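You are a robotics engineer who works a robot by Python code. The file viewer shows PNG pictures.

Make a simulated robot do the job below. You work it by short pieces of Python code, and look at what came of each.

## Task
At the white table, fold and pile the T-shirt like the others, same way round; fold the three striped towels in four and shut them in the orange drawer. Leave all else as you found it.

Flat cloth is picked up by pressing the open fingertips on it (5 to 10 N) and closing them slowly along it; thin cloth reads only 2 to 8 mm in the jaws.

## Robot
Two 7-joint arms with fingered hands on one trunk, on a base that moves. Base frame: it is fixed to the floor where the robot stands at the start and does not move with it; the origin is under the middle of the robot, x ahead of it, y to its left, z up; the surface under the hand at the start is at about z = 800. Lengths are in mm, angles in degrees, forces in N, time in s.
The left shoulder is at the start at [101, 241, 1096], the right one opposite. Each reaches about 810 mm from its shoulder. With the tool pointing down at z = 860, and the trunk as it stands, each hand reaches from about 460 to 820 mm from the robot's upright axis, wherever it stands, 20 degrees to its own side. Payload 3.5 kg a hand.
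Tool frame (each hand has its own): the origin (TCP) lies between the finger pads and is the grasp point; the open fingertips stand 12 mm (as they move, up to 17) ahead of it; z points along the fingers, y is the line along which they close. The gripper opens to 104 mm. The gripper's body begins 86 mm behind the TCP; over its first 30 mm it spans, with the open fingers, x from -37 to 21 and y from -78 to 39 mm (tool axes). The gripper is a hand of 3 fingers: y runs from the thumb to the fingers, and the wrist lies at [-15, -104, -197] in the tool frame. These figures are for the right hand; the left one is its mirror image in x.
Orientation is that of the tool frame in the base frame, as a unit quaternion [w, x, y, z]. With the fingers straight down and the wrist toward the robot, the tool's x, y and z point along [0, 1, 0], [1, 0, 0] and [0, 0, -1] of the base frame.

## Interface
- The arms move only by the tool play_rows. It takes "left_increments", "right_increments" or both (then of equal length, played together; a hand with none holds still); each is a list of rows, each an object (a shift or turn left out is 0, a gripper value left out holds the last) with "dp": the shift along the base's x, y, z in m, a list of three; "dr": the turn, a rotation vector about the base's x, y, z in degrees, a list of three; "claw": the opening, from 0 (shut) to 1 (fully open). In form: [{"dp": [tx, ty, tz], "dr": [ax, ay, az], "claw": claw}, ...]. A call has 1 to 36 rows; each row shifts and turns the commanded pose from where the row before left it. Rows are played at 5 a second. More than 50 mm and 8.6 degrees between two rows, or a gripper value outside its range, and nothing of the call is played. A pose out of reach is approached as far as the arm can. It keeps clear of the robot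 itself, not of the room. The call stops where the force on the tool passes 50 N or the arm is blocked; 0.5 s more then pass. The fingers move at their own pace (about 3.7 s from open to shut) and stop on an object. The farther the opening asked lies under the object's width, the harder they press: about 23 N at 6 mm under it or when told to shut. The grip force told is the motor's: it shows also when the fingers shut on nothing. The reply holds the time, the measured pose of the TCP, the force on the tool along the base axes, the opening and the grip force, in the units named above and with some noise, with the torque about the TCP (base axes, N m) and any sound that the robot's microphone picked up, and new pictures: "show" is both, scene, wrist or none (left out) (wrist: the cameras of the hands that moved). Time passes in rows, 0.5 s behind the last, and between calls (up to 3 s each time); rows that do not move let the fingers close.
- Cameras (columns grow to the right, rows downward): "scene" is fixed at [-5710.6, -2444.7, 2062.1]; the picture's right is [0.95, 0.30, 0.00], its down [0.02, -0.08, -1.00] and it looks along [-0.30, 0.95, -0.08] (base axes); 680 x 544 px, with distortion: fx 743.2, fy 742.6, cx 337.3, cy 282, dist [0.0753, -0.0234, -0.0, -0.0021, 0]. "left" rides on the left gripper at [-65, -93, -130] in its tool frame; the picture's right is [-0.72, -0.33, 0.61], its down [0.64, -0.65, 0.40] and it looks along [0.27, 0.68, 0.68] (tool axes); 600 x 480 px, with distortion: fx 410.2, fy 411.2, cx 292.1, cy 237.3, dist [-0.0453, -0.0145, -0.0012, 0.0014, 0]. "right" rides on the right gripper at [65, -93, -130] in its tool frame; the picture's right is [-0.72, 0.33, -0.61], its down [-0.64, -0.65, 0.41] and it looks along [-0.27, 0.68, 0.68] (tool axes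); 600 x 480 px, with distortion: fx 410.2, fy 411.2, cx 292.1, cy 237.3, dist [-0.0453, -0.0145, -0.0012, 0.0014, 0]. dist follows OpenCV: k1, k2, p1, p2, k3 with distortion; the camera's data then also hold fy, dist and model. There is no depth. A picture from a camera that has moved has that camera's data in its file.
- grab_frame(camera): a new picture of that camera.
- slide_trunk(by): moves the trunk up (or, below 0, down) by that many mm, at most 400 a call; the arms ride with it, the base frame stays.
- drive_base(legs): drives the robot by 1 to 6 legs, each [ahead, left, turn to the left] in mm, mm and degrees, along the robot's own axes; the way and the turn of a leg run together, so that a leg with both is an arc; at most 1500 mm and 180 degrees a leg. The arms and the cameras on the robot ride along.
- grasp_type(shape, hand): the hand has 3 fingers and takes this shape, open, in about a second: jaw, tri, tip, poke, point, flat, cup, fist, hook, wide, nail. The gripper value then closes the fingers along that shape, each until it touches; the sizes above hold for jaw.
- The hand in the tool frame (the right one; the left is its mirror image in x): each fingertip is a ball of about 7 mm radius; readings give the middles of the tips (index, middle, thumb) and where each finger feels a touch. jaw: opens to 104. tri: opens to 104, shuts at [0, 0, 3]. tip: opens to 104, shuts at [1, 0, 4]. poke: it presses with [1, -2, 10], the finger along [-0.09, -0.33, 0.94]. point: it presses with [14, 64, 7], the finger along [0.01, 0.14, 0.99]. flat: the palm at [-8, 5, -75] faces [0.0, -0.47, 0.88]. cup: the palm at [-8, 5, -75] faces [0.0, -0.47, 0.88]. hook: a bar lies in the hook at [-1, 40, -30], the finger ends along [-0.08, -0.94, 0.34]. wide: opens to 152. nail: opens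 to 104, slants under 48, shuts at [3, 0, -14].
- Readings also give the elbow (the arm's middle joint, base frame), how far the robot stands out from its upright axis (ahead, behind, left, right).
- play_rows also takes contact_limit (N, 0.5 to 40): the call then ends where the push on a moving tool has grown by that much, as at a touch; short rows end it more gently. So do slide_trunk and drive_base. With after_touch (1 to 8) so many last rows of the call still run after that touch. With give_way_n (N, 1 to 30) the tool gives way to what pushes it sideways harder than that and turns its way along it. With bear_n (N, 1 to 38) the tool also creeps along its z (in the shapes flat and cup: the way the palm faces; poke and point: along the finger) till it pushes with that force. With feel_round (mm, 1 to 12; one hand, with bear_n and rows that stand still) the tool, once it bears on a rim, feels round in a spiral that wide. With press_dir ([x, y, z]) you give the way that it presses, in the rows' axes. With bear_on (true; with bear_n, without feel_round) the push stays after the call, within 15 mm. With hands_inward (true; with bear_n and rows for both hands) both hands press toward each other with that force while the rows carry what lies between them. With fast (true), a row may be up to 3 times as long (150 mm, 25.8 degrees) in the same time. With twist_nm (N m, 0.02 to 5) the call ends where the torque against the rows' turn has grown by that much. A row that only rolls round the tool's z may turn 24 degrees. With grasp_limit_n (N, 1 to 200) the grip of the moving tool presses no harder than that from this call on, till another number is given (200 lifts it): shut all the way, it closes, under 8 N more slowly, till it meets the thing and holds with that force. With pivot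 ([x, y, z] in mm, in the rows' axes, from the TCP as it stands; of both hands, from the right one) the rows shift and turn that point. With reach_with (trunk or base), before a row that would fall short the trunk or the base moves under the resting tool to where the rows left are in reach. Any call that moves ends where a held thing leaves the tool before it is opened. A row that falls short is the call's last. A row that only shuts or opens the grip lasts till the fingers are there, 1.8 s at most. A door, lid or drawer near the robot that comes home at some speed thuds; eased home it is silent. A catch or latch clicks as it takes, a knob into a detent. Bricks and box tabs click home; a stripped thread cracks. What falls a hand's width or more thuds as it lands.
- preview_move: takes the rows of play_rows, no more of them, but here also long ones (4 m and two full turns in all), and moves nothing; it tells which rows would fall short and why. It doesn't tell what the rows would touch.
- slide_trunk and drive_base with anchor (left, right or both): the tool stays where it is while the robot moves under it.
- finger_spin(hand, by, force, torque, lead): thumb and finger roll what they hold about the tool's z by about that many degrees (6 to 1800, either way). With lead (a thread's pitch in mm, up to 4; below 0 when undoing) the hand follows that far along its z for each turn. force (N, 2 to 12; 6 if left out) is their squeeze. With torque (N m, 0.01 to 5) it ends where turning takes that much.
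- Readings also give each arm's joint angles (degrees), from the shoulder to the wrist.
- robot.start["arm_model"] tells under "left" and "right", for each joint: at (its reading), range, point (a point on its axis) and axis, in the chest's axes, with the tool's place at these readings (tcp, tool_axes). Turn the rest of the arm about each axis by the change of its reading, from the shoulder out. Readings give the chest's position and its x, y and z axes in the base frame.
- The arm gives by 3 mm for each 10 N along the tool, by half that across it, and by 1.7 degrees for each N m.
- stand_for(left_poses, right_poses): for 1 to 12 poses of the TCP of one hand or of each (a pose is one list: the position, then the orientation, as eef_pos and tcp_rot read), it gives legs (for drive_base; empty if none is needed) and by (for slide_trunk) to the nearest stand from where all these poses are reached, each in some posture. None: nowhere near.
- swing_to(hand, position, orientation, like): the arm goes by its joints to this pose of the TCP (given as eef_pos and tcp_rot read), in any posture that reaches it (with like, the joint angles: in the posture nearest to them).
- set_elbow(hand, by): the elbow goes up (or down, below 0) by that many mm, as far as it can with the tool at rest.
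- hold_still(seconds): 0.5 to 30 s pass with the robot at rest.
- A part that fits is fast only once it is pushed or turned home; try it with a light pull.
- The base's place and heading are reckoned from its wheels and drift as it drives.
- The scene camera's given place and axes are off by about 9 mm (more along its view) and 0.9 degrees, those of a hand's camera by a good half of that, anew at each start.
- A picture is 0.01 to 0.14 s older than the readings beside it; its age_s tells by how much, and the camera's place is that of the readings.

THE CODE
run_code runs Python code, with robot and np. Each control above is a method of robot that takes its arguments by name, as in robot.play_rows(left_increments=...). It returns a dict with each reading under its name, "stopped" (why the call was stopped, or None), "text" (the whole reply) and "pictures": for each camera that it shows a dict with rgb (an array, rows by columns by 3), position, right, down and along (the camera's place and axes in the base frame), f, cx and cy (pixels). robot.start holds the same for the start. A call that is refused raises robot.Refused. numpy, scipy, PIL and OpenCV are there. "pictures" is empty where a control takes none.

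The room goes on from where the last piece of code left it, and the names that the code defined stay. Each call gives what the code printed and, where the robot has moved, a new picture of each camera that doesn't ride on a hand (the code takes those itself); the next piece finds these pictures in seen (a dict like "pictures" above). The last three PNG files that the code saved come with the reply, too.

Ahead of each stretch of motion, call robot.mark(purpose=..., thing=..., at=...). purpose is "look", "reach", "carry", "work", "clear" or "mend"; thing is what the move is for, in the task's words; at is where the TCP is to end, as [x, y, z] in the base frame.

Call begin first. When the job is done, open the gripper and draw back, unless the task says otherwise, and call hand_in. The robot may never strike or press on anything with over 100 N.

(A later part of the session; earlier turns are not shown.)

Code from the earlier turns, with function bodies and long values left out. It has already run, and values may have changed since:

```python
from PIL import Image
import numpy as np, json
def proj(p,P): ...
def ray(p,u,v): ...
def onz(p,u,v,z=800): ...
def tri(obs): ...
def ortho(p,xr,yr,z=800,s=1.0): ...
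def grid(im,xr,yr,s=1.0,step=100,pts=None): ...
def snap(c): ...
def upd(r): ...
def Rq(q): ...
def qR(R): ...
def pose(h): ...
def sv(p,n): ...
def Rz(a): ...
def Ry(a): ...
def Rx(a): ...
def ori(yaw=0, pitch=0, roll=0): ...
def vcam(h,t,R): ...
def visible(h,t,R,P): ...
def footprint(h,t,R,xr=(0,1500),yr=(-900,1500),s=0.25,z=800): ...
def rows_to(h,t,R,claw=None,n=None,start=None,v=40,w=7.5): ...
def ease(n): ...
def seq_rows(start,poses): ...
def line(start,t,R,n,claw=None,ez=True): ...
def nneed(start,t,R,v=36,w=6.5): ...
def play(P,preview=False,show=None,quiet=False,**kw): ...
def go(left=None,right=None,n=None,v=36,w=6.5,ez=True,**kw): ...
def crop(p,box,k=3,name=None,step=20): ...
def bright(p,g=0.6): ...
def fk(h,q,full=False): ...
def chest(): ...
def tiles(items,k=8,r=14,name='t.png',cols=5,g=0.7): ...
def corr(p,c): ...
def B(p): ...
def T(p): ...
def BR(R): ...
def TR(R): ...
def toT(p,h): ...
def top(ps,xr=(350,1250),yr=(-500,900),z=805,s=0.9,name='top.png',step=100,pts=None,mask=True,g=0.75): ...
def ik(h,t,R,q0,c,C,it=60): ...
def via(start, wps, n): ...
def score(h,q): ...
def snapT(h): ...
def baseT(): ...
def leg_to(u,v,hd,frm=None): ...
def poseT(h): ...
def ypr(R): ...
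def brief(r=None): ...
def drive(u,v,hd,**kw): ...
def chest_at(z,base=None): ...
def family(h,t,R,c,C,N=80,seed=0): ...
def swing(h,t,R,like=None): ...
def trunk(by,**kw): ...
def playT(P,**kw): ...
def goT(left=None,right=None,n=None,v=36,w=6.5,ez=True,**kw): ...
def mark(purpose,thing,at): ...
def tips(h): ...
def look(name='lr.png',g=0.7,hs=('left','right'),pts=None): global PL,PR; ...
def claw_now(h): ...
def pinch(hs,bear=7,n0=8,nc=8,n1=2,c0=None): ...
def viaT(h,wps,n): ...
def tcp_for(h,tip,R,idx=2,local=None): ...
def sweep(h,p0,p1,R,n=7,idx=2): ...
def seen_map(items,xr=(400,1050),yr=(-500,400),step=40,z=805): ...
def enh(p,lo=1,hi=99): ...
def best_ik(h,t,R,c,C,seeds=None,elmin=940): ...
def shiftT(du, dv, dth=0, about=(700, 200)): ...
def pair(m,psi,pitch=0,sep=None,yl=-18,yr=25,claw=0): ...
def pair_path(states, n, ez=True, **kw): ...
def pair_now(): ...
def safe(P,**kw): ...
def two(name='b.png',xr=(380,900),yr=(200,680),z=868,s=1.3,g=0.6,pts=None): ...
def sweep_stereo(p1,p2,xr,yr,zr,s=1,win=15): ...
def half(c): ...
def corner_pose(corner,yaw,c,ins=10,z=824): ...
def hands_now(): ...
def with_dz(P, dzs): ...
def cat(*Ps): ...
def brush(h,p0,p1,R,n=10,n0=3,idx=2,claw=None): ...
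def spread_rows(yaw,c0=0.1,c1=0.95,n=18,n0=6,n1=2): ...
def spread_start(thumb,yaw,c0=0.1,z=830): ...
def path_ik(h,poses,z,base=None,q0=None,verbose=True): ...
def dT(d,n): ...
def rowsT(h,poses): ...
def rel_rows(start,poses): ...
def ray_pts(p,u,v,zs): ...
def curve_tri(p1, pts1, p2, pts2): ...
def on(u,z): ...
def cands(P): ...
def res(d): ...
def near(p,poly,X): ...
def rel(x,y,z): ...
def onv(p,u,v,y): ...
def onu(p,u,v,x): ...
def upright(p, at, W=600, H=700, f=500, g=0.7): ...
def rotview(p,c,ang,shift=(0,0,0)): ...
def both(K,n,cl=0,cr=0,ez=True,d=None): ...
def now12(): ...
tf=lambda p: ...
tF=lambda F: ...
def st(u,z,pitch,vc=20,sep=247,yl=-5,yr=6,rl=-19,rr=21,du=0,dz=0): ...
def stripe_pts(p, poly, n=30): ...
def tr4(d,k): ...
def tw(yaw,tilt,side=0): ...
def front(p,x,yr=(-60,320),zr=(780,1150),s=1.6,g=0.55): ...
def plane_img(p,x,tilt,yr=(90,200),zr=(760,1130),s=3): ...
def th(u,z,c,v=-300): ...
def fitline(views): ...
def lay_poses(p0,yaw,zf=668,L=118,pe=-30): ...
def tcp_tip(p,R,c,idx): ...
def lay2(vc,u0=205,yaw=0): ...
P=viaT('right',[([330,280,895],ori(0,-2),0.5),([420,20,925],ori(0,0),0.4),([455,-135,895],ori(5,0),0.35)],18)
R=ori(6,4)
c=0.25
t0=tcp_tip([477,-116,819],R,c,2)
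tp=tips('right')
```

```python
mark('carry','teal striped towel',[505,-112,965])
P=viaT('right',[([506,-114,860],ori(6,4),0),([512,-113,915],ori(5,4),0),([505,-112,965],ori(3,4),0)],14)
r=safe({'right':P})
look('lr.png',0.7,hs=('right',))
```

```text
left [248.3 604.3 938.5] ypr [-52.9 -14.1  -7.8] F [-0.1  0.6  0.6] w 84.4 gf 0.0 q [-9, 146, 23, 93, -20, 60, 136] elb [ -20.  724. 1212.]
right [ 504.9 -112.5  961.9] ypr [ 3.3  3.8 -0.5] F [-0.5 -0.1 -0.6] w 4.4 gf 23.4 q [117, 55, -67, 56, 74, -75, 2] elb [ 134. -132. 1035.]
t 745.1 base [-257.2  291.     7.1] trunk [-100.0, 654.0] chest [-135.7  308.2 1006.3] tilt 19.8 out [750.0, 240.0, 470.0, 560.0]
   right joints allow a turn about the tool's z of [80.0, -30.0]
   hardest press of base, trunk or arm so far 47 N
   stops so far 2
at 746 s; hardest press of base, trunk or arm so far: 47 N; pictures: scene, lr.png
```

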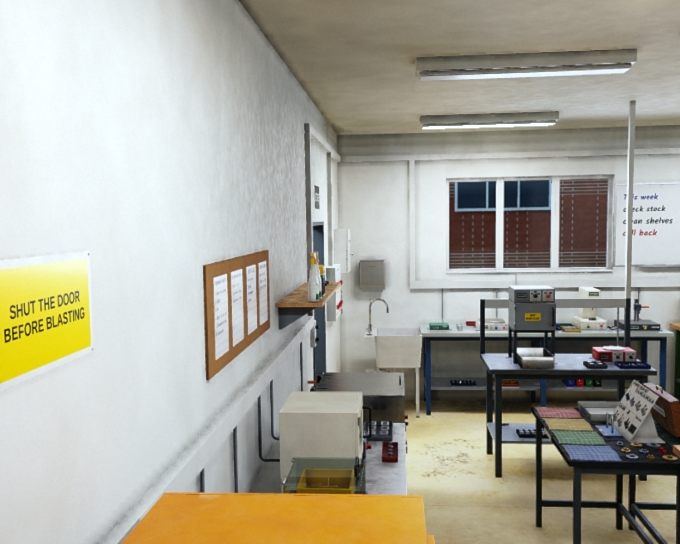

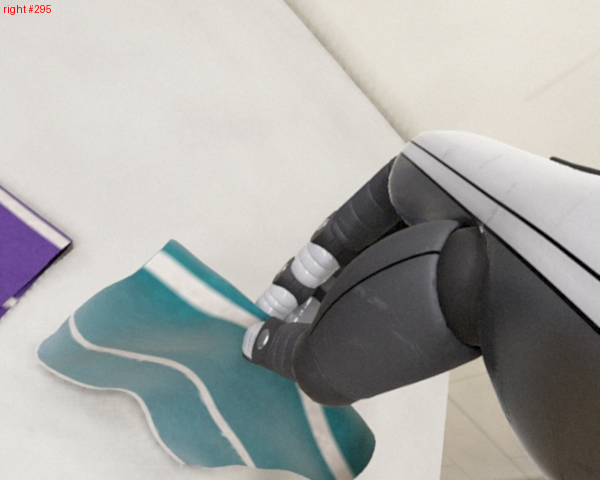

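```python
mark('carry','teal striped towel',[225,358,845])
P=viaT('right',[([465,40,980],ori(2,4),0),([370,215,975],ori(1,5),0),([260,340,935],ori(0,6),0),([225,358,845],ori(0,5),0)],30)
path_ik('right',[p[:2] for p in P[3::4]],1005)
r=safe({'right':P});upd(robot.hold_still(seconds=0.5))
look('lr.png',0.7)
a=crop(bright(PL,0.7),(340,0,540,200),k=3);b=crop(bright(PR,0.7),(20,200,400,480),k=2)
I=Image.new('RGB',(a.width+b.width,max(a.height,b.height)));I.paste(a,(0,0));I.paste(b,(a.width,0));I.save('c.png')
```

```text
[492. -55. 970.] [ 3.  4. -0.] err 0 [116.  54. -68.  68.  72. -78.  16.] [ 132. -134. 1035.]
[471.  22. 979.] [ 2.  4. -0.] err 0 [117.  52. -69.  81.  69. -83.  31.] [ 140. -124. 1039.]
[436. 109. 980.] [ 2.  4. -0.] err 0 [118.  47. -71.  93.  66. -89.  48.] [ 156. -102. 1045.]
[381. 199. 976.] [ 1.  5. -0.] err 0 [120.  38. -72. 104.  64. -97.  66.] [ 177.  -62. 1055.]
[313. 287. 969.] [ 1.  5. -0.] err 0 [ 122.   24.  -73.  110.   65. -106.   84.] [ 198.    4. 1069.]
[259. 341. 933.] [0. 6. 0.] err 0 [ 120.   14.  -76.  115.   64. -112.   99.] [ 206.   61. 1062.]
[233. 356. 872.] [0. 5. 0.] err 0 [ 114.   10.  -82.  120.   59. -112.  107.] [ 211.   81. 1031.]
left [248.4 604.2 938.5] ypr [-52.9 -14.1  -7.8] F [-0.5  0.6  0.3] w 84.4 gf 0.2 q [-9, 146, 23, 93, -20, 60, 136] elb [ -20.  724. 1211.]
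right [224.7 358.2 844.4] ypr [-0.1  5.   0.6] F [-0.1  0.2  0.5] w 4.4 gf 23.0 q [127, 10, -97, 122, 65, -98, 119] elb [ 205.   86. 1083.]
t 753.2 base [-257.2  291.     7.1] trunk [-100.0, 654.0] chest [-135.1  308.2 1005.4] tilt 19.9 out [600.0, 240.0, 470.0, 330.0]
   right joints allow a turn about the tool's z of [70.0, -260.0]
   hardest press of base, trunk or arm so far 47 N
   stops so far 2
at 754 s; hardest press of base, trunk or arm so far: 47 N; pictures: scene, lr.png, c.png
```

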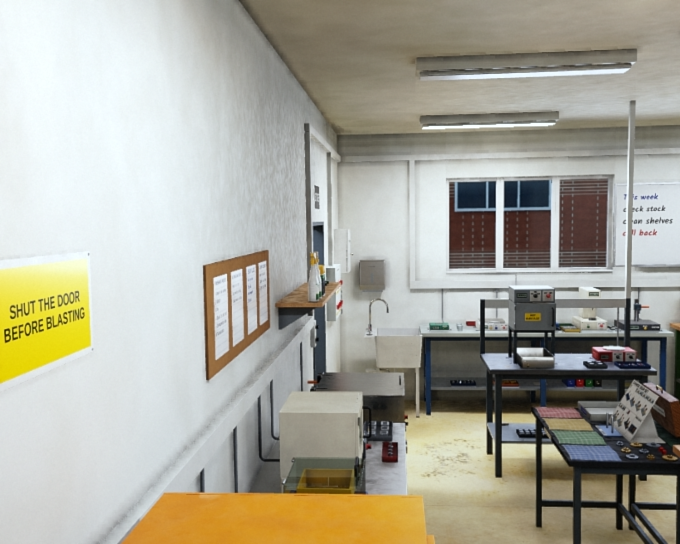

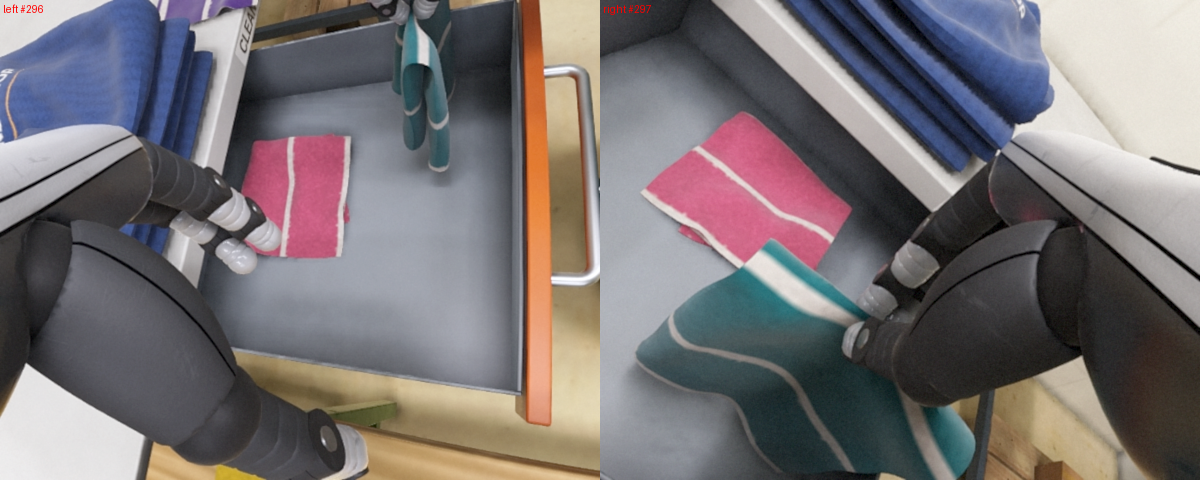

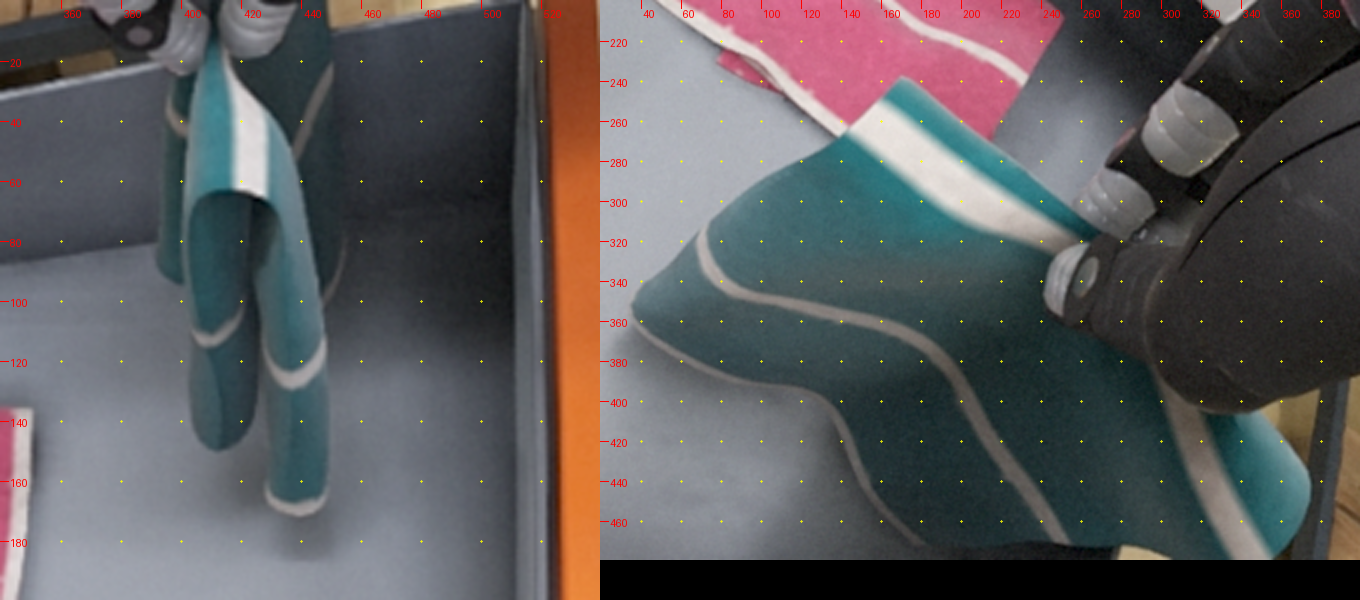

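```python
print(tri([(PL,439,172),(PR,35,356)]));print(tri([(PL,437,127),(PR,68,322)]));print(tri([(PL,422,63),(PR,152,256)]))
print([onu(PL,413,149,u).round() for u in (235,240,245)],[onu(PR,372,440,u).round() for u in (200,215,230)])
Pr=viaT('right',[([232,460,848],ori(45,3),0),([230,580,830],ori(90,0),0)],18)
path_ik('right',[p[:2] for p in Pr[2::3]]+[([230,588,805],ori(90,4)),([230,545,760],ori(90,14)),([230,480,688],ori(90,20))],1005)
pts=np.array([[160,615,665],[310,615,665],[160,460,665],[310,460,665],[160,275,665],[310,275,665],[230,585,800]])
for pos,o in (([240,770,960],(-70,-10,0)),([270,780,970],(-70,-12,-10)),([290,770,960],(-75,-15,-15)),([300,790,960],(-80,-10,-10))):
    print(pos,o,visible('left',pos,ori(*o),pts),np.round(proj(vcam('left',pos,ori(*o)),pts)).T.tolist())
    path_ik('left',[p[:2] for p in line(poseT('left'),pos,ori(*o),3)][1:],1005)
```

```text
(array([217. , 421.8, 695.1]), [array([3.5, 1.5]), array([ 6.1, -3.6])])
(array([211.4, 419.8, 774. ]), [array([3.6, 1.7]), array([ 7. , -3.6])])
(array([215.4, 412.9, 846.8]), [array([2. , 1.6]), array([ 4.8, -1.9])])
[array([235., 431., 765.]), array([240., 415., 737.]), array([245., 399., 709.])] [array([200., 307., 858.]), array([215., 284., 835.]), array([230., 262., 812.])]
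[227. 382. 847.] [11.  5.  0.] err 0 [126.  10. -97. 119.  63. -90. 108.] [ 201.   83. 1083.]
[230. 417. 849.] [27.  4.  0.] err 0 [125.  10. -96. 115.  61. -79.  92.] [ 203.   82. 1077.]
[232. 460. 848.] [45.  3. -0.] err 0 [122.   8. -95. 107.  64. -66.  70.] [ 205.   93. 1067.]
[232. 507. 843.] [63.  2. -0.] err 0 [120.   2. -94.  94.  75. -55.  43.] [ 203.  123. 1053.]
[231. 550. 836.] [79.  1. -0.] err 0 [116.  -6. -92.  77.  89. -52.  14.] [ 196.  163. 1033.]
[230. 580. 830.] [90. -0.  0.] err 0 [112. -14. -88.  62.  98. -56.  -9.] [ 182.  203. 1015.]
[230 588 805] [90.  4.  0.] err 0 [108. -12. -90.  64.  95. -49.  -9.] [185. 197. 995.]
[230 545 760] [90. 14.  0.] err 0 [101.   3. -94.  83.  86. -34.  -4.] [206. 120. 955.]
[230 480 688] [90. 20.  0.] err 0 [ 92.  16. -99.  92.  82. -20. -11.] [199.  47. 908.]
[240, 770, 960] (-70, -10, 0) [ True  True  True  True False  True  True] [[486.0, 191.0], [360.0, 241.0], [440.0, 84.0], [335.0, 140.0], [399.0, -8.0], [311.0, 48.0], [370.0, 138.0]]
[243. 715. 953.] [-64. -11.  -3.] err 0 [-11. 135.  23.  80. -25.  75. 114.] [ -42.  768. 1176.]
[240. 770. 960.] [-70. -10.  -0.] err 0 [-14. 131.  24.  69. -26.  83. 101.] [ -43.  780. 1160.]
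[270, 780, 970] (-70, -12, -10) [ True  True  True  True  True  True  True] [[473.0, 208.0], [348.0, 243.0], [437.0, 105.0], [329.0, 144.0], [403.0, 15.0], [312.0, 54.0], [383.0, 141.0]]
[263. 721. 959.] [-64. -13.  -9.] err 0 [-21. 141.  26.  63. -20.  86. 112.] [   4.  747. 1167.]
[270. 780. 970.] [-70. -12. -10.] err 0 [-34. 144.  30.  36. -20. 104.  98.] [  45.  738. 1131.]
[290, 770, 960] (-75, -15, -15) [ True  True  True  True  True  True  True] [[454.0, 208.0], [330.0, 246.0], [412.0, 108.0], [305.0, 146.0], [374.0, 18.0], [282.0, 55.0], [372.0, 141.0]]
[276. 715. 953.] [-68. -15. -13.] err 0 [-29. 144.  33.  55. -23.  92. 112.] [  34.  735. 1149.]
[290. 770. 960.] [-75. -15. -15.] err 13 [-47. 144.  68.  29. -50. 112. 103.] [  71.  731. 1095.]
[300, 790, 960] (-80, -10, -10) [ True  True  True  True  True  True  True] [[468.0, 189.0], [350.0, 244.0], [413.0, 102.0], [315.0, 154.0], [365.0, 27.0], [283.0, 75.0], [374.0, 130.0]]
[283. 728. 953.] [-71. -11. -10.] err 0 [-30. 144.  31.  51. -19.  93. 104.] [  36.  736. 1146.]
[300. 790. 960.] [-80. -10. -10.] err 19 [-48. 144.  68.  23. -49. 112.  91.] [  73.  731. 1091.]
at 754 s; hardest press of base, trunk or arm so far: 47 N; pictures: none, as the robot has not moved
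```

```python
mark('carry','teal striped towel',[228,484,688])
Pr=viaT('right',[([236,460,852],ori(45,3),0),([228,584,830],ori(90,0),0)],20)
Pl=line(poseT('left'),[260,775,968],ori(-70,-12,-7),13,0.8);Pl=Pl+[Pl[-1]]*7
r=safe({'right':Pr,'left':Pl});upd(robot.hold_still(seconds=0.5))
look('lr.png',0.7)
```

```text
left [260.2 774.6 968.6] ypr [-69.7 -11.8  -6.8] F [-0.6  0.1  0.5] w 84.4 gf 0.0 q [-26, 137, 36, 52, -28, 96, 103] elb [   9.  765. 1144.]
right [227.6 583.8 829.3] ypr [90.1  0.2 -0.4] F [ 0.  -0.4  0.4] w 3.6 gf 23.0 q [111, -13, -87, 64, 94, -56, -7] elb [ 185.  205. 1010.]
t 759.0 base [-257.2  291.     7.1] trunk [-100.0, 654.0] chest [-136.3  308.2 1007.5] tilt 19.7 out [630.0, 240.0, 530.0, 300.0]
   left joints allow a turn about the tool's z of [20.0, -60.0]
   right joints allow a turn about the tool's z of [60.0, -20.0]
   hardest press of base, trunk or arm so far 47 N
   stops so far 2
at 760 s; hardest press of base, trunk or arm so far: 47 N; pictures: scene, lr.png
```

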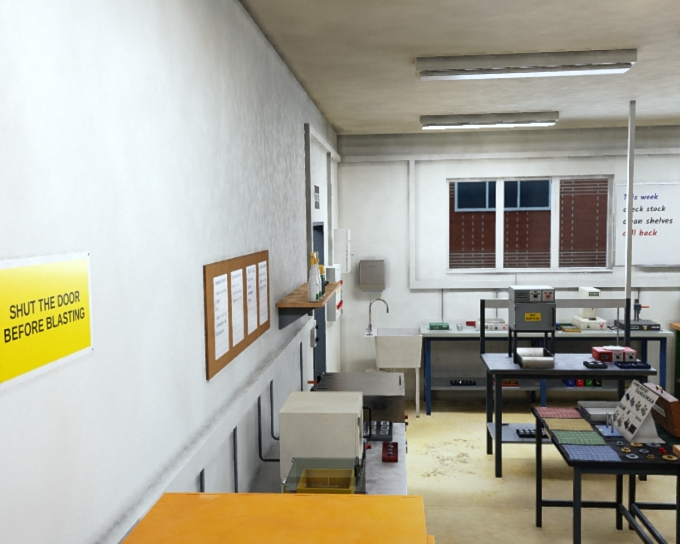

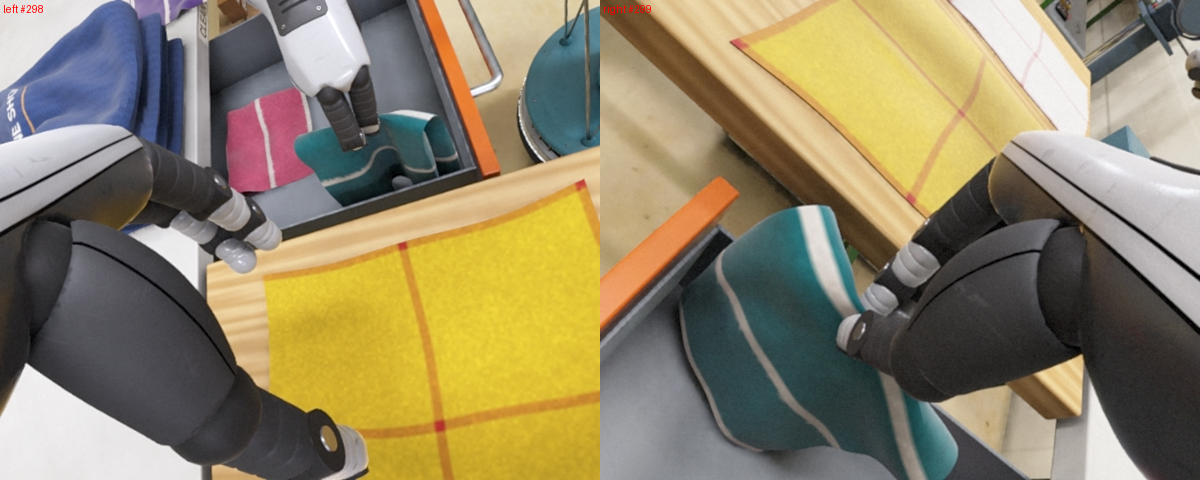

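```python
W=[([229,588,813],ori(90,3),0),([230,577,797],ori(90,8),0),([231,520,765],ori(90,16),0),([231,474,720],ori(90,20),0),([231,450,687],ori(90,22),0)]
P=viaT('right',W,24)
path_ik('right',[p[:2] for p in P[3::4]],1005)
r=safe({'right':P})
look('lr.png',0.7)
two('b.png',xr=(130,380),yr=(390,640),z=670,s=2.4,g=0.7)
```

```text
[229. 587. 806.] [90.  5.  0.] err 0 [107. -11. -88.  66.  92. -50.  -8.] [187. 193. 988.]
[230. 562. 788.] [90. 10.  0.] err 0 [103.  -2. -89.  77.  87. -42.  -5.] [201. 147. 968.]
[231. 522. 766.] [90. 16.  0.] err 0 [ 99.   8. -91.  89.  83. -35.  -4.] [208.  91. 945.]
[231. 489. 737.] [90. 19.  0.] err 0 [ 94.  16. -92.  94.  81. -30.  -6.] [203.  52. 922.]
[231. 465. 708.] [90. 21.  0.] err 0 [ 90.  20. -93.  96.  81. -25. -12.] [194.  27. 902.]
[231. 450. 687.] [90. 22.  0.] err 0 [ 87.  23. -94.  96.  84. -22. -18.] [187.  12. 889.]
left [260.2 774.6 968.5] ypr [-69.7 -11.8  -6.8] F [-0.3  0.3  0.5] w 84.4 gf 0.0 q [-26, 137, 36, 52, -28, 96, 103] elb [   9.  766. 1143.]
right [231.4 449.5 687.4] ypr [90.  21.7  0.4] F [-0.6  0.6  0. ] w 3.6 gf 23.4 q [88, 24, -94, 97, 84, -22, -18] elb [190.  12. 890.]
t 765.1 base [-257.2  291.     7.1] trunk [-100.0, 654.0] chest [-135.5  308.3 1006.1] tilt 19.8 out [630.0, 240.0, 530.0, 400.0]
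   right joints allow a turn about the tool's z of [0.0, 0.0]
   hardest press of base, trunk or arm so far 47 N
   stops so far 2
at 765 s; hardest press of base, trunk or arm so far: 47 N; pictures: scene, lr.png, b.png
```

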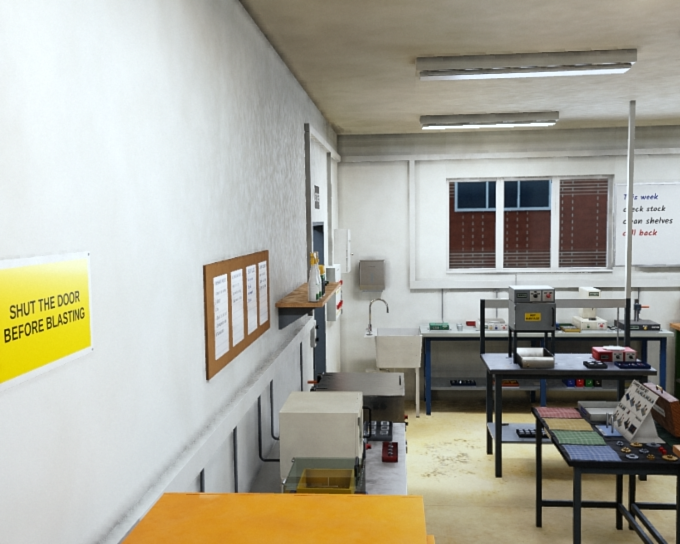

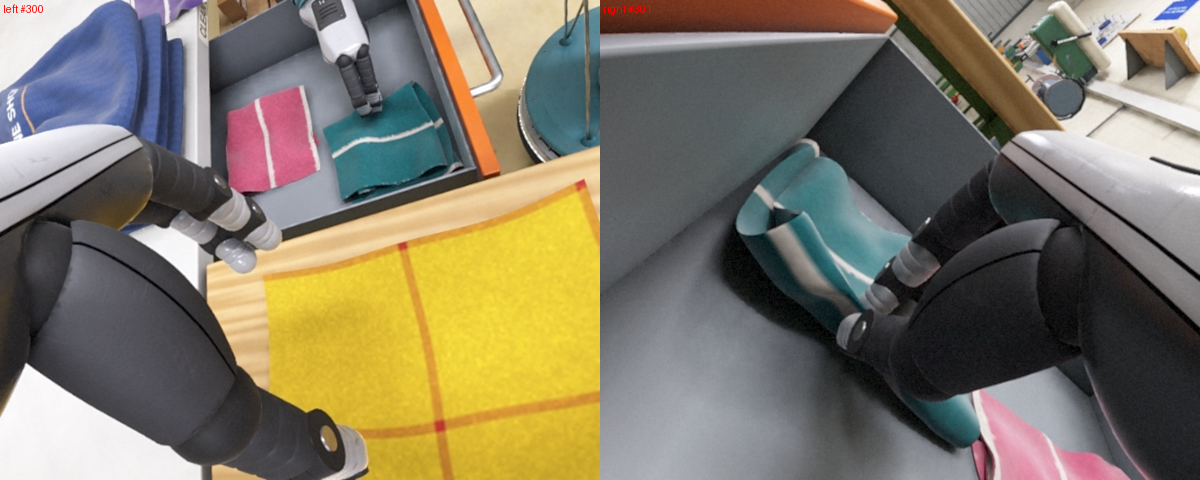

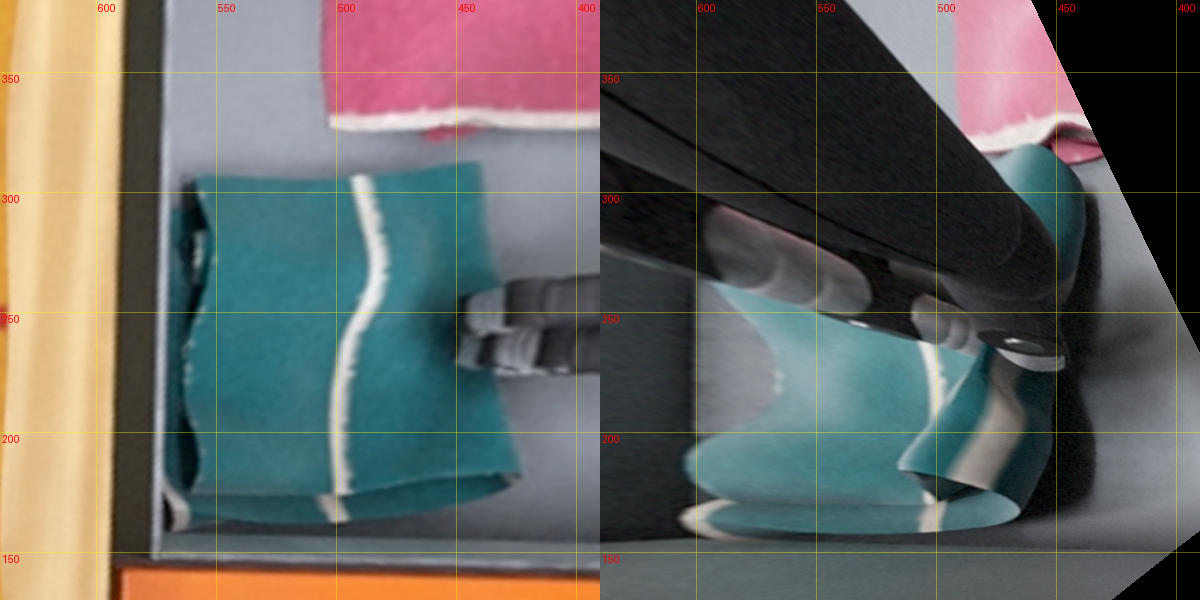

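```python
mark('clear','teal striped towel',[250,400,790])
r=upd(robot.play_rows(right_increments=[dict(claw=0.24)]))
W=[([231,432,693],ori(90,15),0.24),([231,412,706],ori(90,6),0.24),([234,405,740],ori(90,2),0.4),([250,400,795],ori(90,0),0.6)]
r=safe({'right':viaT('right',W,14)})
look('lr.png',0.7)
two('b.png',xr=(130,380),yr=(390,640),z=670,s=2.4,g=0.7)
```

```text
left [260.3 774.6 968.5] ypr [-69.7 -11.8  -6.8] F [-0.1  0.3  0.4] w 84.4 gf 0.1 q [-26, 137, 36, 52, -28, 96, 103] elb [   9.  766. 1143.]
right [249.7 400.3 794.7] ypr [90.2 -0.1 -0.5] F [-0.4  0.3 -0.7] w 61.1 gf 0.1 q [110, 22, -91, 100, 93, -52, -6] elb [213.  21. 998.]
t 769.5 base [-257.2  291.     7.1] trunk [-100.0, 654.0] chest [-135.3  308.2 1005.9] tilt 19.9 out [630.0, 240.0, 530.0, 380.0]
   right joints allow a turn about the tool's z of [180.0, -120.0]
   hardest press of base, trunk or arm so far 47 N
   stops so far 2
at 770 s; hardest press of base, trunk or arm so far: 47 N; pictures: scene, lr.png, b.png
```

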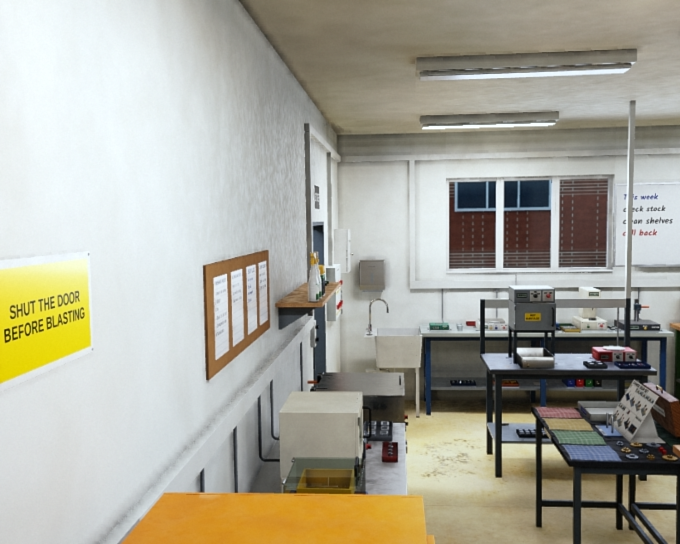

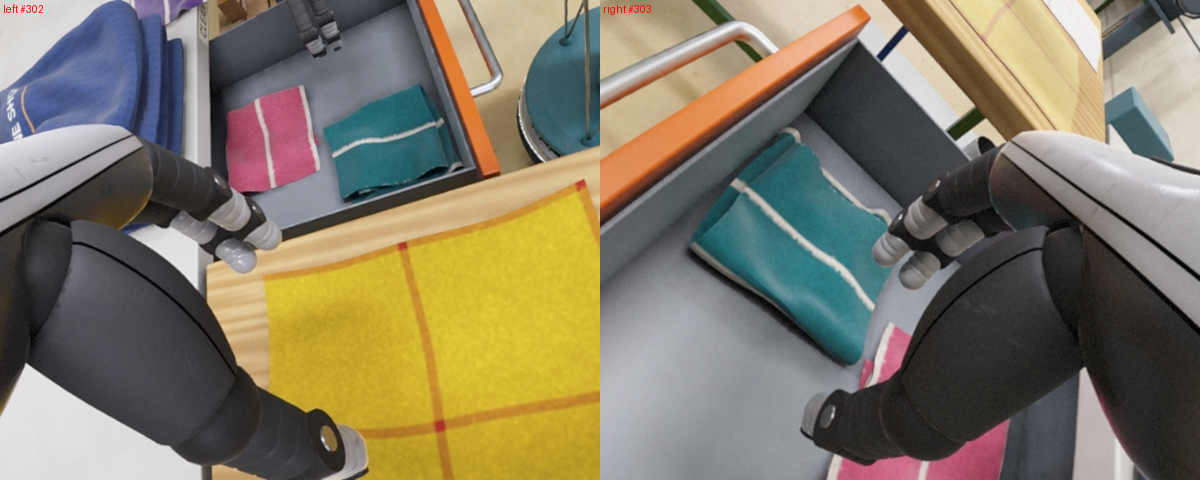

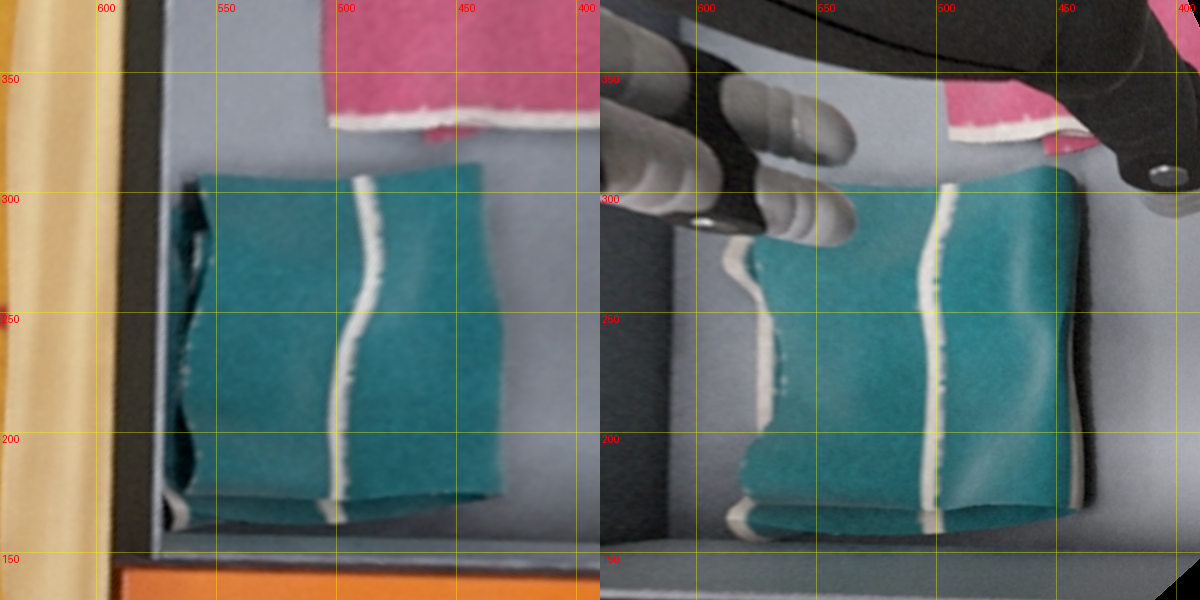

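```python
b=np.array([-200,255,7.])
path_ik('right',[([470,90,910],ori(90,0)),([492,111,816],ori(90,1.5)),([485,111,900],ori(90,1)),([455,115,975],ori(90,0)),([230,300,900],ori(90,0)),([228,300,800],ori(90,-3)),([228,360,750],ori(90,-22)),([228,410,686],ori(90,-33))],1005,base=b)
mark('reach','purple striped towel',[492,111,816])
P=viaT('right',[([290,320,880],ori(90,0),0.55),([405,100,915],ori(90,0),0.55)],14)
r=safe({'right':P})
r=drive(*b)
look('lr.png',0.7)
top([PR],xr=(370,620),yr=(-60,300),z=805,s=2.4,name='top.png',step=20,mask=False)
```

```text
[470  90 910] [90. -0.  0.] err 0 [116.  40. -81.  60. 120. -87. -60.] [ 232. -110. 1035.]
[492 111 816] [90.  1.  0.] err 0 [106.  37. -82.  55. 120. -78. -67.] [244. -91. 991.]
[485 111 900] [90.  1.  0.] err 0 [115.  36. -81.  54. 120. -86. -62.] [ 243.  -88. 1032.]
[455 115 975] [90. -0.  0.] err 0 [123.  37. -80.  59. 122. -91. -53.] [ 233.  -95. 1067.]
[230 300 900] [90. -0.  0.] err 0 [125.  35. -87. 121. 104. -57.   5.] [ 237.  -83. 1072.]
[228 300 800] [90. -3.  0.] err 0 [117.  33. -98. 124.  89. -50.   9.] [ 249.  -73. 1032.]
[228 360 750] [ 90. -22.   0.] err 0 [ 117.    6. -103.  102.   92.  -62.   12.] [ 266.   65. 1033.]
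[228 410 686] [ 90. -33.   0.] err 0 [ 110.  -13. -109.   76.   95.  -68.    6.] [241. 163. 992.]
left [260.2 774.7 968.5] ypr [-69.7 -11.8  -6.8] F [-0.3  0.6 -0.2] w 84.4 gf 0.0 q [-26, 137, 36, 52, -28, 96, 103] elb [   9.  766. 1143.]
right [404.7 100.4 915.1] ypr [90.2  0.   0.1] F [-0.2  0.8 -0.1] w 56.9 gf 0.0 q [116, 45, -76, 63, 119, -90, -60] elb [ 168.  -91. 1030.]
t 772.9 base [-257.2  291.     7.1] trunk [-100.0, 654.0] chest [-135.8  308.2 1006.9] tilt 19.8 out [690.0, 240.0, 530.0, 500.0]
   right joints allow a turn about the tool's z of [210.0, -30.0]
   hardest press of base, trunk or arm so far 47 N
   stops so far 2
left [316.9 739.2 968.3] ypr [-69.9 -12.   -6.9] F [-0.4  0.7  0. ] w 84.4 gf 0.1 q [-26, 137, 36, 52, -28, 96, 103] elb [  66.  730. 1144.]
right [460.7  64.3 914.6] ypr [90.1  0.   0.1] F [-0.5 -0.2 -0.2] w 56.9 gf 0.1 q [116, 45, -76, 63, 119, -90, -60] elb [ 222. -126. 1030.]
t 774.1 base [-197.6  256.6    7.3] trunk [-101.0, 653.0] chest [ -79.6  273.3 1006.8] tilt 19.8 out [690.0, 240.0, 530.0, 500.0]
   hardest press of base, trunk or arm so far 47 N
   stops so far 2
at 774 s; hardest press of base, trunk or arm so far: 47 N; pictures: scene, lr.png, top.png
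```

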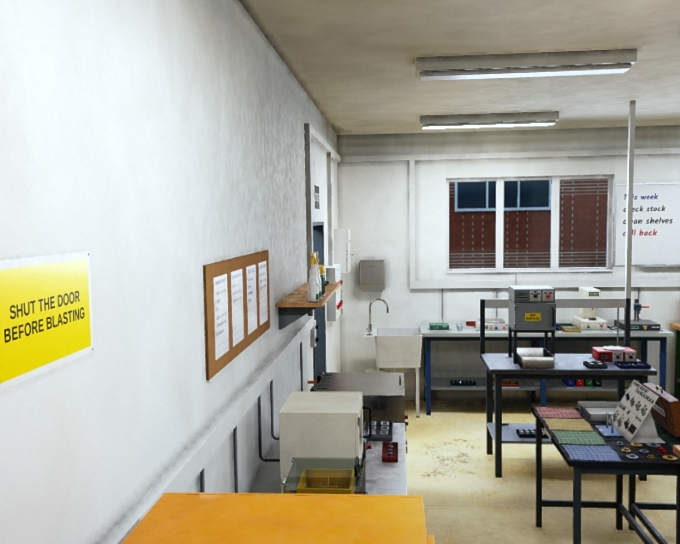

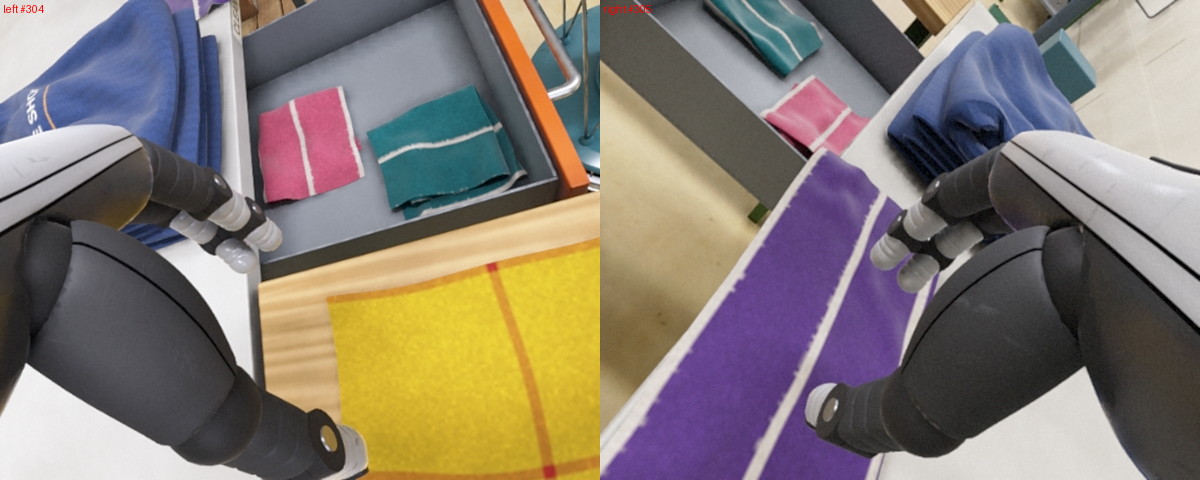

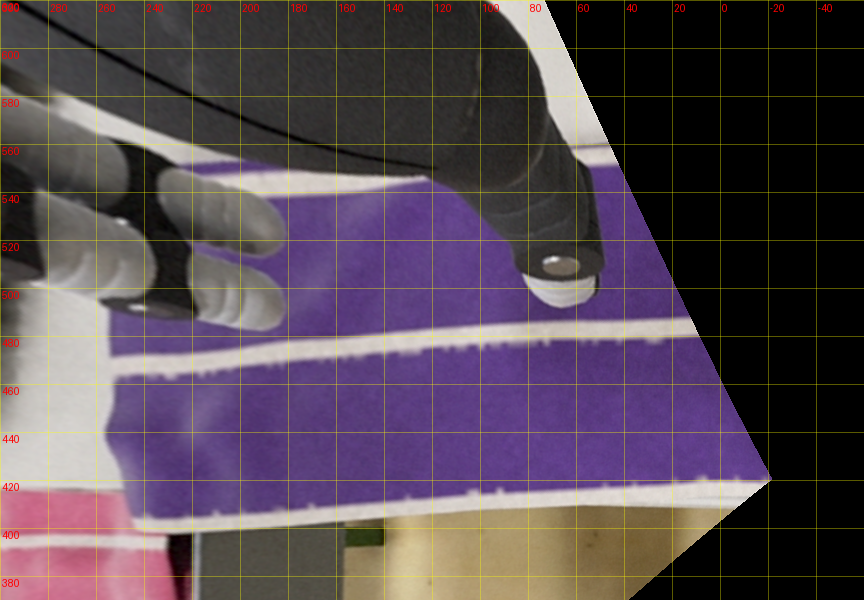

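```python
R=ori(93.5,1)
r=safe({'right':viaT('right',[([483,104,862],R,0.58),([488,110,821],R,0.58)],8)})
r=pinch(['right'],bear=7,n0=8,nc=13,n1=3);print(tips('right'))
look('lr.png',0.7,hs=('right',))
```

```text
left [316.8 739.4 968.4] ypr [-69.8 -12.   -6.9] F [-1.   0.2  0.4] w 84.4 gf 0.1 q [-26, 137, 36, 52, -28, 96, 103] elb [  66.  730. 1144.]
right [487.8 109.8 821.1] ypr [93.5  0.9 -0.1] F [-0.3 -0.1  0.1] w 58.8 gf 0.1 q [105, 36, -76, 55, 115, -83, -69] elb [246. -86. 986.]
t 776.2 base [-197.4  256.5    7.3] trunk [-101.0, 653.0] chest [ -79.7  273.5 1006.9] tilt 19.8 out [720.0, 240.0, 530.0, 460.0]
   right joints allow a turn about the tool's z of [210.0, -20.0]
   hardest press of base, trunk or arm so far 47 N
   stops so far 2
left [316.4 739.4 968.6] ypr [-69.8 -12.   -6.9] F [-0.9  0.3  0.1] w 84.4 gf 0.0 q [-26, 137, 36, 52, -28, 96, 103] elb [  66.  730. 1144.]
right [487.8 110.8 811.6] ypr [93.4  1.1 -0.2] F [-0.8 -0.3  6.3] w 8.0 gf 23.3 q [104, 36, -75, 55, 115, -82, -69] elb [246. -86. 980.]
t 784.4 base [-197.4  256.5    7.3] trunk [-101.0, 653.0] chest [ -80.1  273.5 1006.9] tilt 19.8 out [720.0, 240.0, 530.0, 460.0]
   left_mean force [-0.87, 0.14, 0.41]
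   right_mean force [-0.26, 0.12, 6.24]
   right joints allow a turn about the tool's z of [210.0, -20.0]
   hardest press of base, trunk or arm so far 47 N
   stops so far 2
[[482.2 121.1 809.3]
 [498.2 120.1 809.6]
 [487.2 106.6 812.1]]
at 785 s; hardest press of base, trunk or arm so far: 47 N; pictures: scene, lr.png
```

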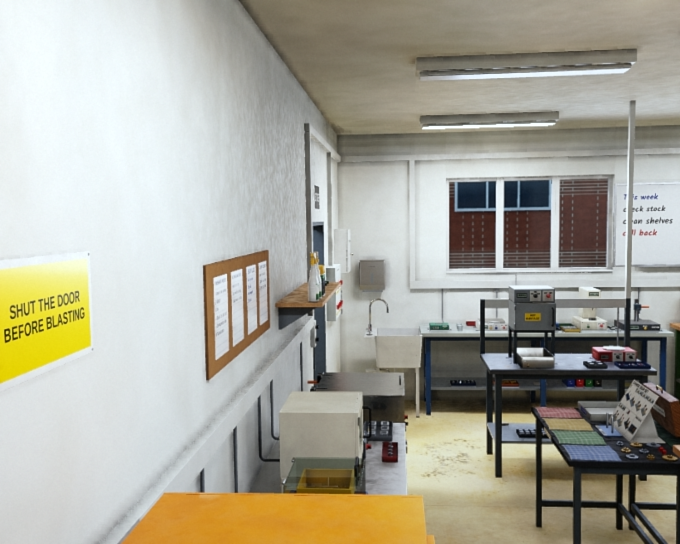

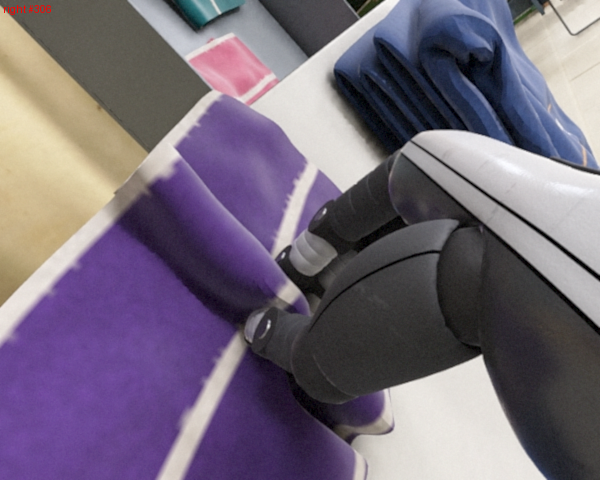

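```python
mark('work','purple striped towel',[465,112,972])
P=viaT('right',[([488,110,860],R,0),([484,110,920],ori(92,1),0),([465,112,972],ori(90,0),0)],16)
r=safe({'right':P})
look('lr.png',0.7)
```

```text
left [316.9 739.3 968.4] ypr [-69.9 -12.   -6.9] F [-0.7  0.3  0.6] w 84.4 gf 0.1 q [-26, 137, 36, 52, -28, 96, 103] elb [  66.  730. 1144.]
right [464.9 111.8 968.6] ypr [90.2  0.   0.3] F [-0.5  0.4 -0.6] w 7.8 gf 22.8 q [120, 36, -72, 56, 116, -95, -54] elb [ 242.  -83. 1054.]
t 788.4 base [-197.4  256.5    7.3] trunk [-101.0, 653.0] chest [ -79.7  273.4 1007.1] tilt 19.8 out [700.0, 240.0, 530.0, 460.0]
   right joints allow a turn about the tool's z of [190.0, -20.0]
   hardest press of base, trunk or arm so far 47 N
   stops so far 2
at 789 s; hardest press of base, trunk or arm so far: 47 N; pictures: scene, lr.png
```

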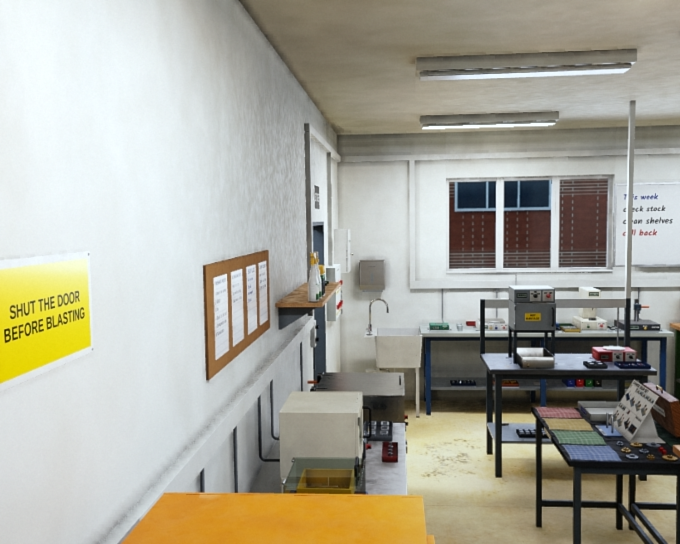

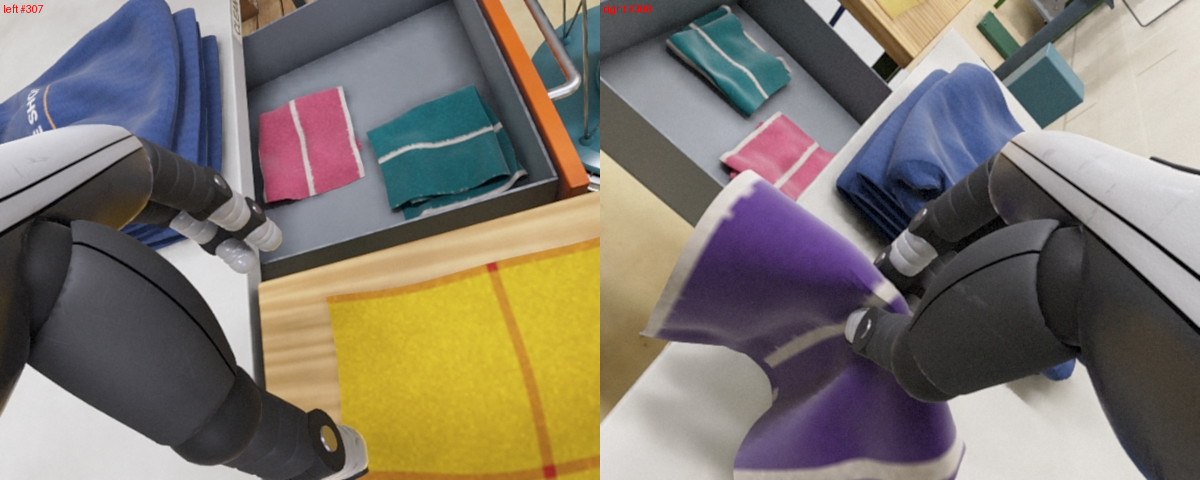

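```python
print('pink corner',onz(PL,364,176,667).round(),'floor corner',onz(PL,468,13,663).round(),'right floor line',onz(PL,270,83,663).round(),'teal',onz(PL,367,134,680).round(),onz(PL,474,85,680).round())
print('R: pink',onz(PR,178,112,667).round(),'teal',onz(PR,150,116,668).round(),onz(PR,68,40,668).round())
mark('carry','purple striped towel',[242,404,689])
P=viaT('right',[([370,220,965],ori(90,0),0),([262,318,925],ori(90,0),0),([243,325,838],ori(90,0),0)],22)
path_ik('right',[p[:2] for p in P[3::3]],1007)
r=safe({'right':P});upd(robot.hold_still(seconds=0.5))
look('lr.png',0.7)
```

```text
pink corner [327. 501. 667.] floor corner [139. 314. 663.] right floor line [439. 272. 663.] teal [308. 452. 680.] [172. 442. 680.]
R: pink [323. 492. 667.] teal [303. 447. 668.] [162. 450. 668.]
[433. 150. 967.] [90.  0.  0.] err 0 [118.  38. -72.  71. 116. -89. -44.] [ 238.  -97. 1048.]
[397. 191. 966.] [90.  0.  0.] err 0 [117.  39. -72.  83. 115. -84. -33.] [ 238.  -99. 1047.]
[349. 241. 964.] [90. -0.  0.] err 0 [118.  37. -73.  94. 113. -78. -21.] [ 241.  -90. 1052.]
[297. 289. 954.] [90. -0.  0.] err 0 [120.  33. -75. 104. 110. -71.  -8.] [ 248.  -71. 1058.]
[261. 319. 924.] [90. -0.  0.] err 0 [119.  30. -78. 111. 104. -66.   1.] [ 254.  -57. 1053.]
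[248. 325. 878.] [90. -0.  0.] err 0 [115.  30. -82. 117.  96. -61.   5.] [ 257.  -56. 1034.]
[243. 325. 838.] [90. -0.  0.] err 0 [111.  31. -86. 119.  90. -57.   7.] [ 258.  -59. 1014.]
left [316.9 739.4 968.3] ypr [-69.8 -12.   -6.9] F [-0.2  0.6  0.1] w 84.4 gf 0.1 q [-26, 137, 36, 52, -28, 96, 103] elb [  66.  730. 1143.]
right [242.5 325.8 837.9] ypr [90.2 -0.2 -0.1] F [0.  0.2 0.2] w 7.8 gf 23.3 q [112, 31, -86, 119, 91, -57, 7] elb [ 257.  -58. 1015.]
t 793.8 base [-197.4  256.5    7.3] trunk [-101.0, 653.0] chest [ -79.3  273.5 1006.3] tilt 19.8 out [640.0, 240.0, 530.0, 430.0]
   right joints allow a turn about the tool's z of [180.0, -180.0]
   hardest press of base, trunk or arm so far 47 N
   stops so far 2
at 795 s; hardest press of base, trunk or arm so far: 47 N; pictures: scene, lr.png
```

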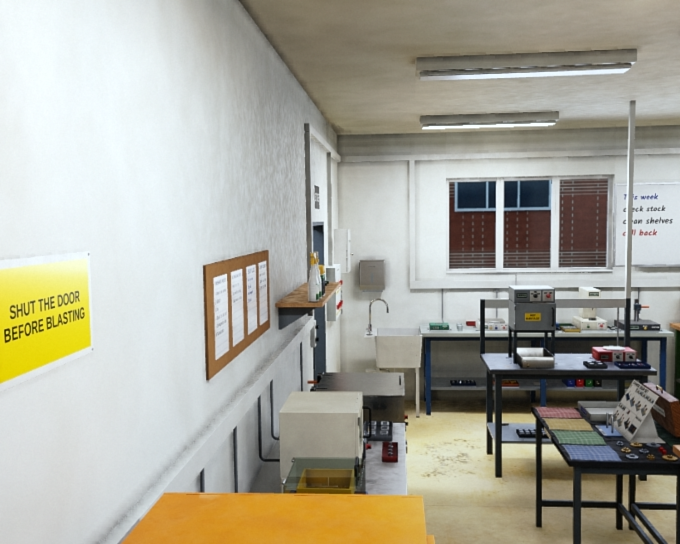

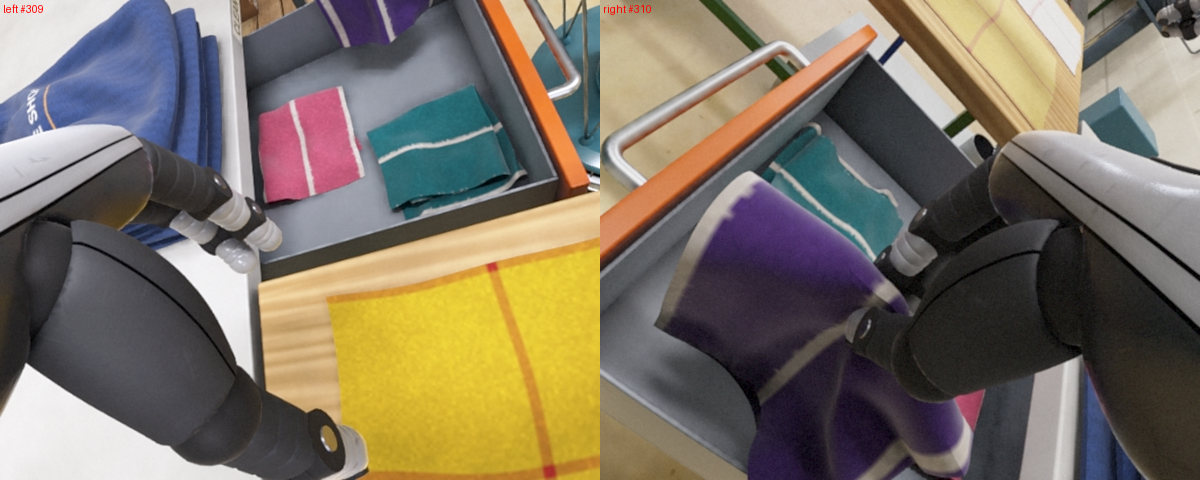

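```python
a=crop(bright(PL,0.6),(280,0,480,100),k=3);b=crop(bright(PR,0.45),(0,280,400,480),k=2.5)
I=Image.new('RGB',(max(a.width,b.width),a.height+b.height));I.paste(a,(0,0));I.paste(b,(0,a.height));I.save('c.png')
print('wall top',[onz(PR,u,v,750).round() for u,v in((2,378),(140,468))])
for px in ((55,326),(155,402),(148,470)): print(px,[onz(PR,*px,z).round() for z in (715,735,755,775)])
for px in ((346,47),(387,44),(432,5)): print(px,[onz(PL,*px,z).round() for z in (700,715,735)])
```

```text
wall top [array([175., 271., 750.]), array([252., 270., 750.])]
(55, 326) [array([178., 313., 715.]), array([178., 307., 735.]), array([178., 301., 755.]), array([178., 295., 775.])]
(155, 402) [array([251., 310., 715.]), array([245., 304., 735.]), array([240., 298., 755.]), array([234., 293., 775.])]
(148, 470) [array([268., 277., 715.]), array([261., 274., 735.]), array([254., 271., 755.]), array([247., 268., 775.])]
(346, 47) [array([303., 315., 700.]), array([301., 332., 715.]), array([298., 354., 735.])]
(387, 44) [array([250., 343., 700.]), array([250., 358., 715.]), array([250., 379., 735.])]
(432, 5) [array([182., 312., 700.]), array([184., 329., 715.]), array([188., 351., 735.])]
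at 795 s; hardest press of base, trunk or arm so far: 47 N; pictures: c.png
```

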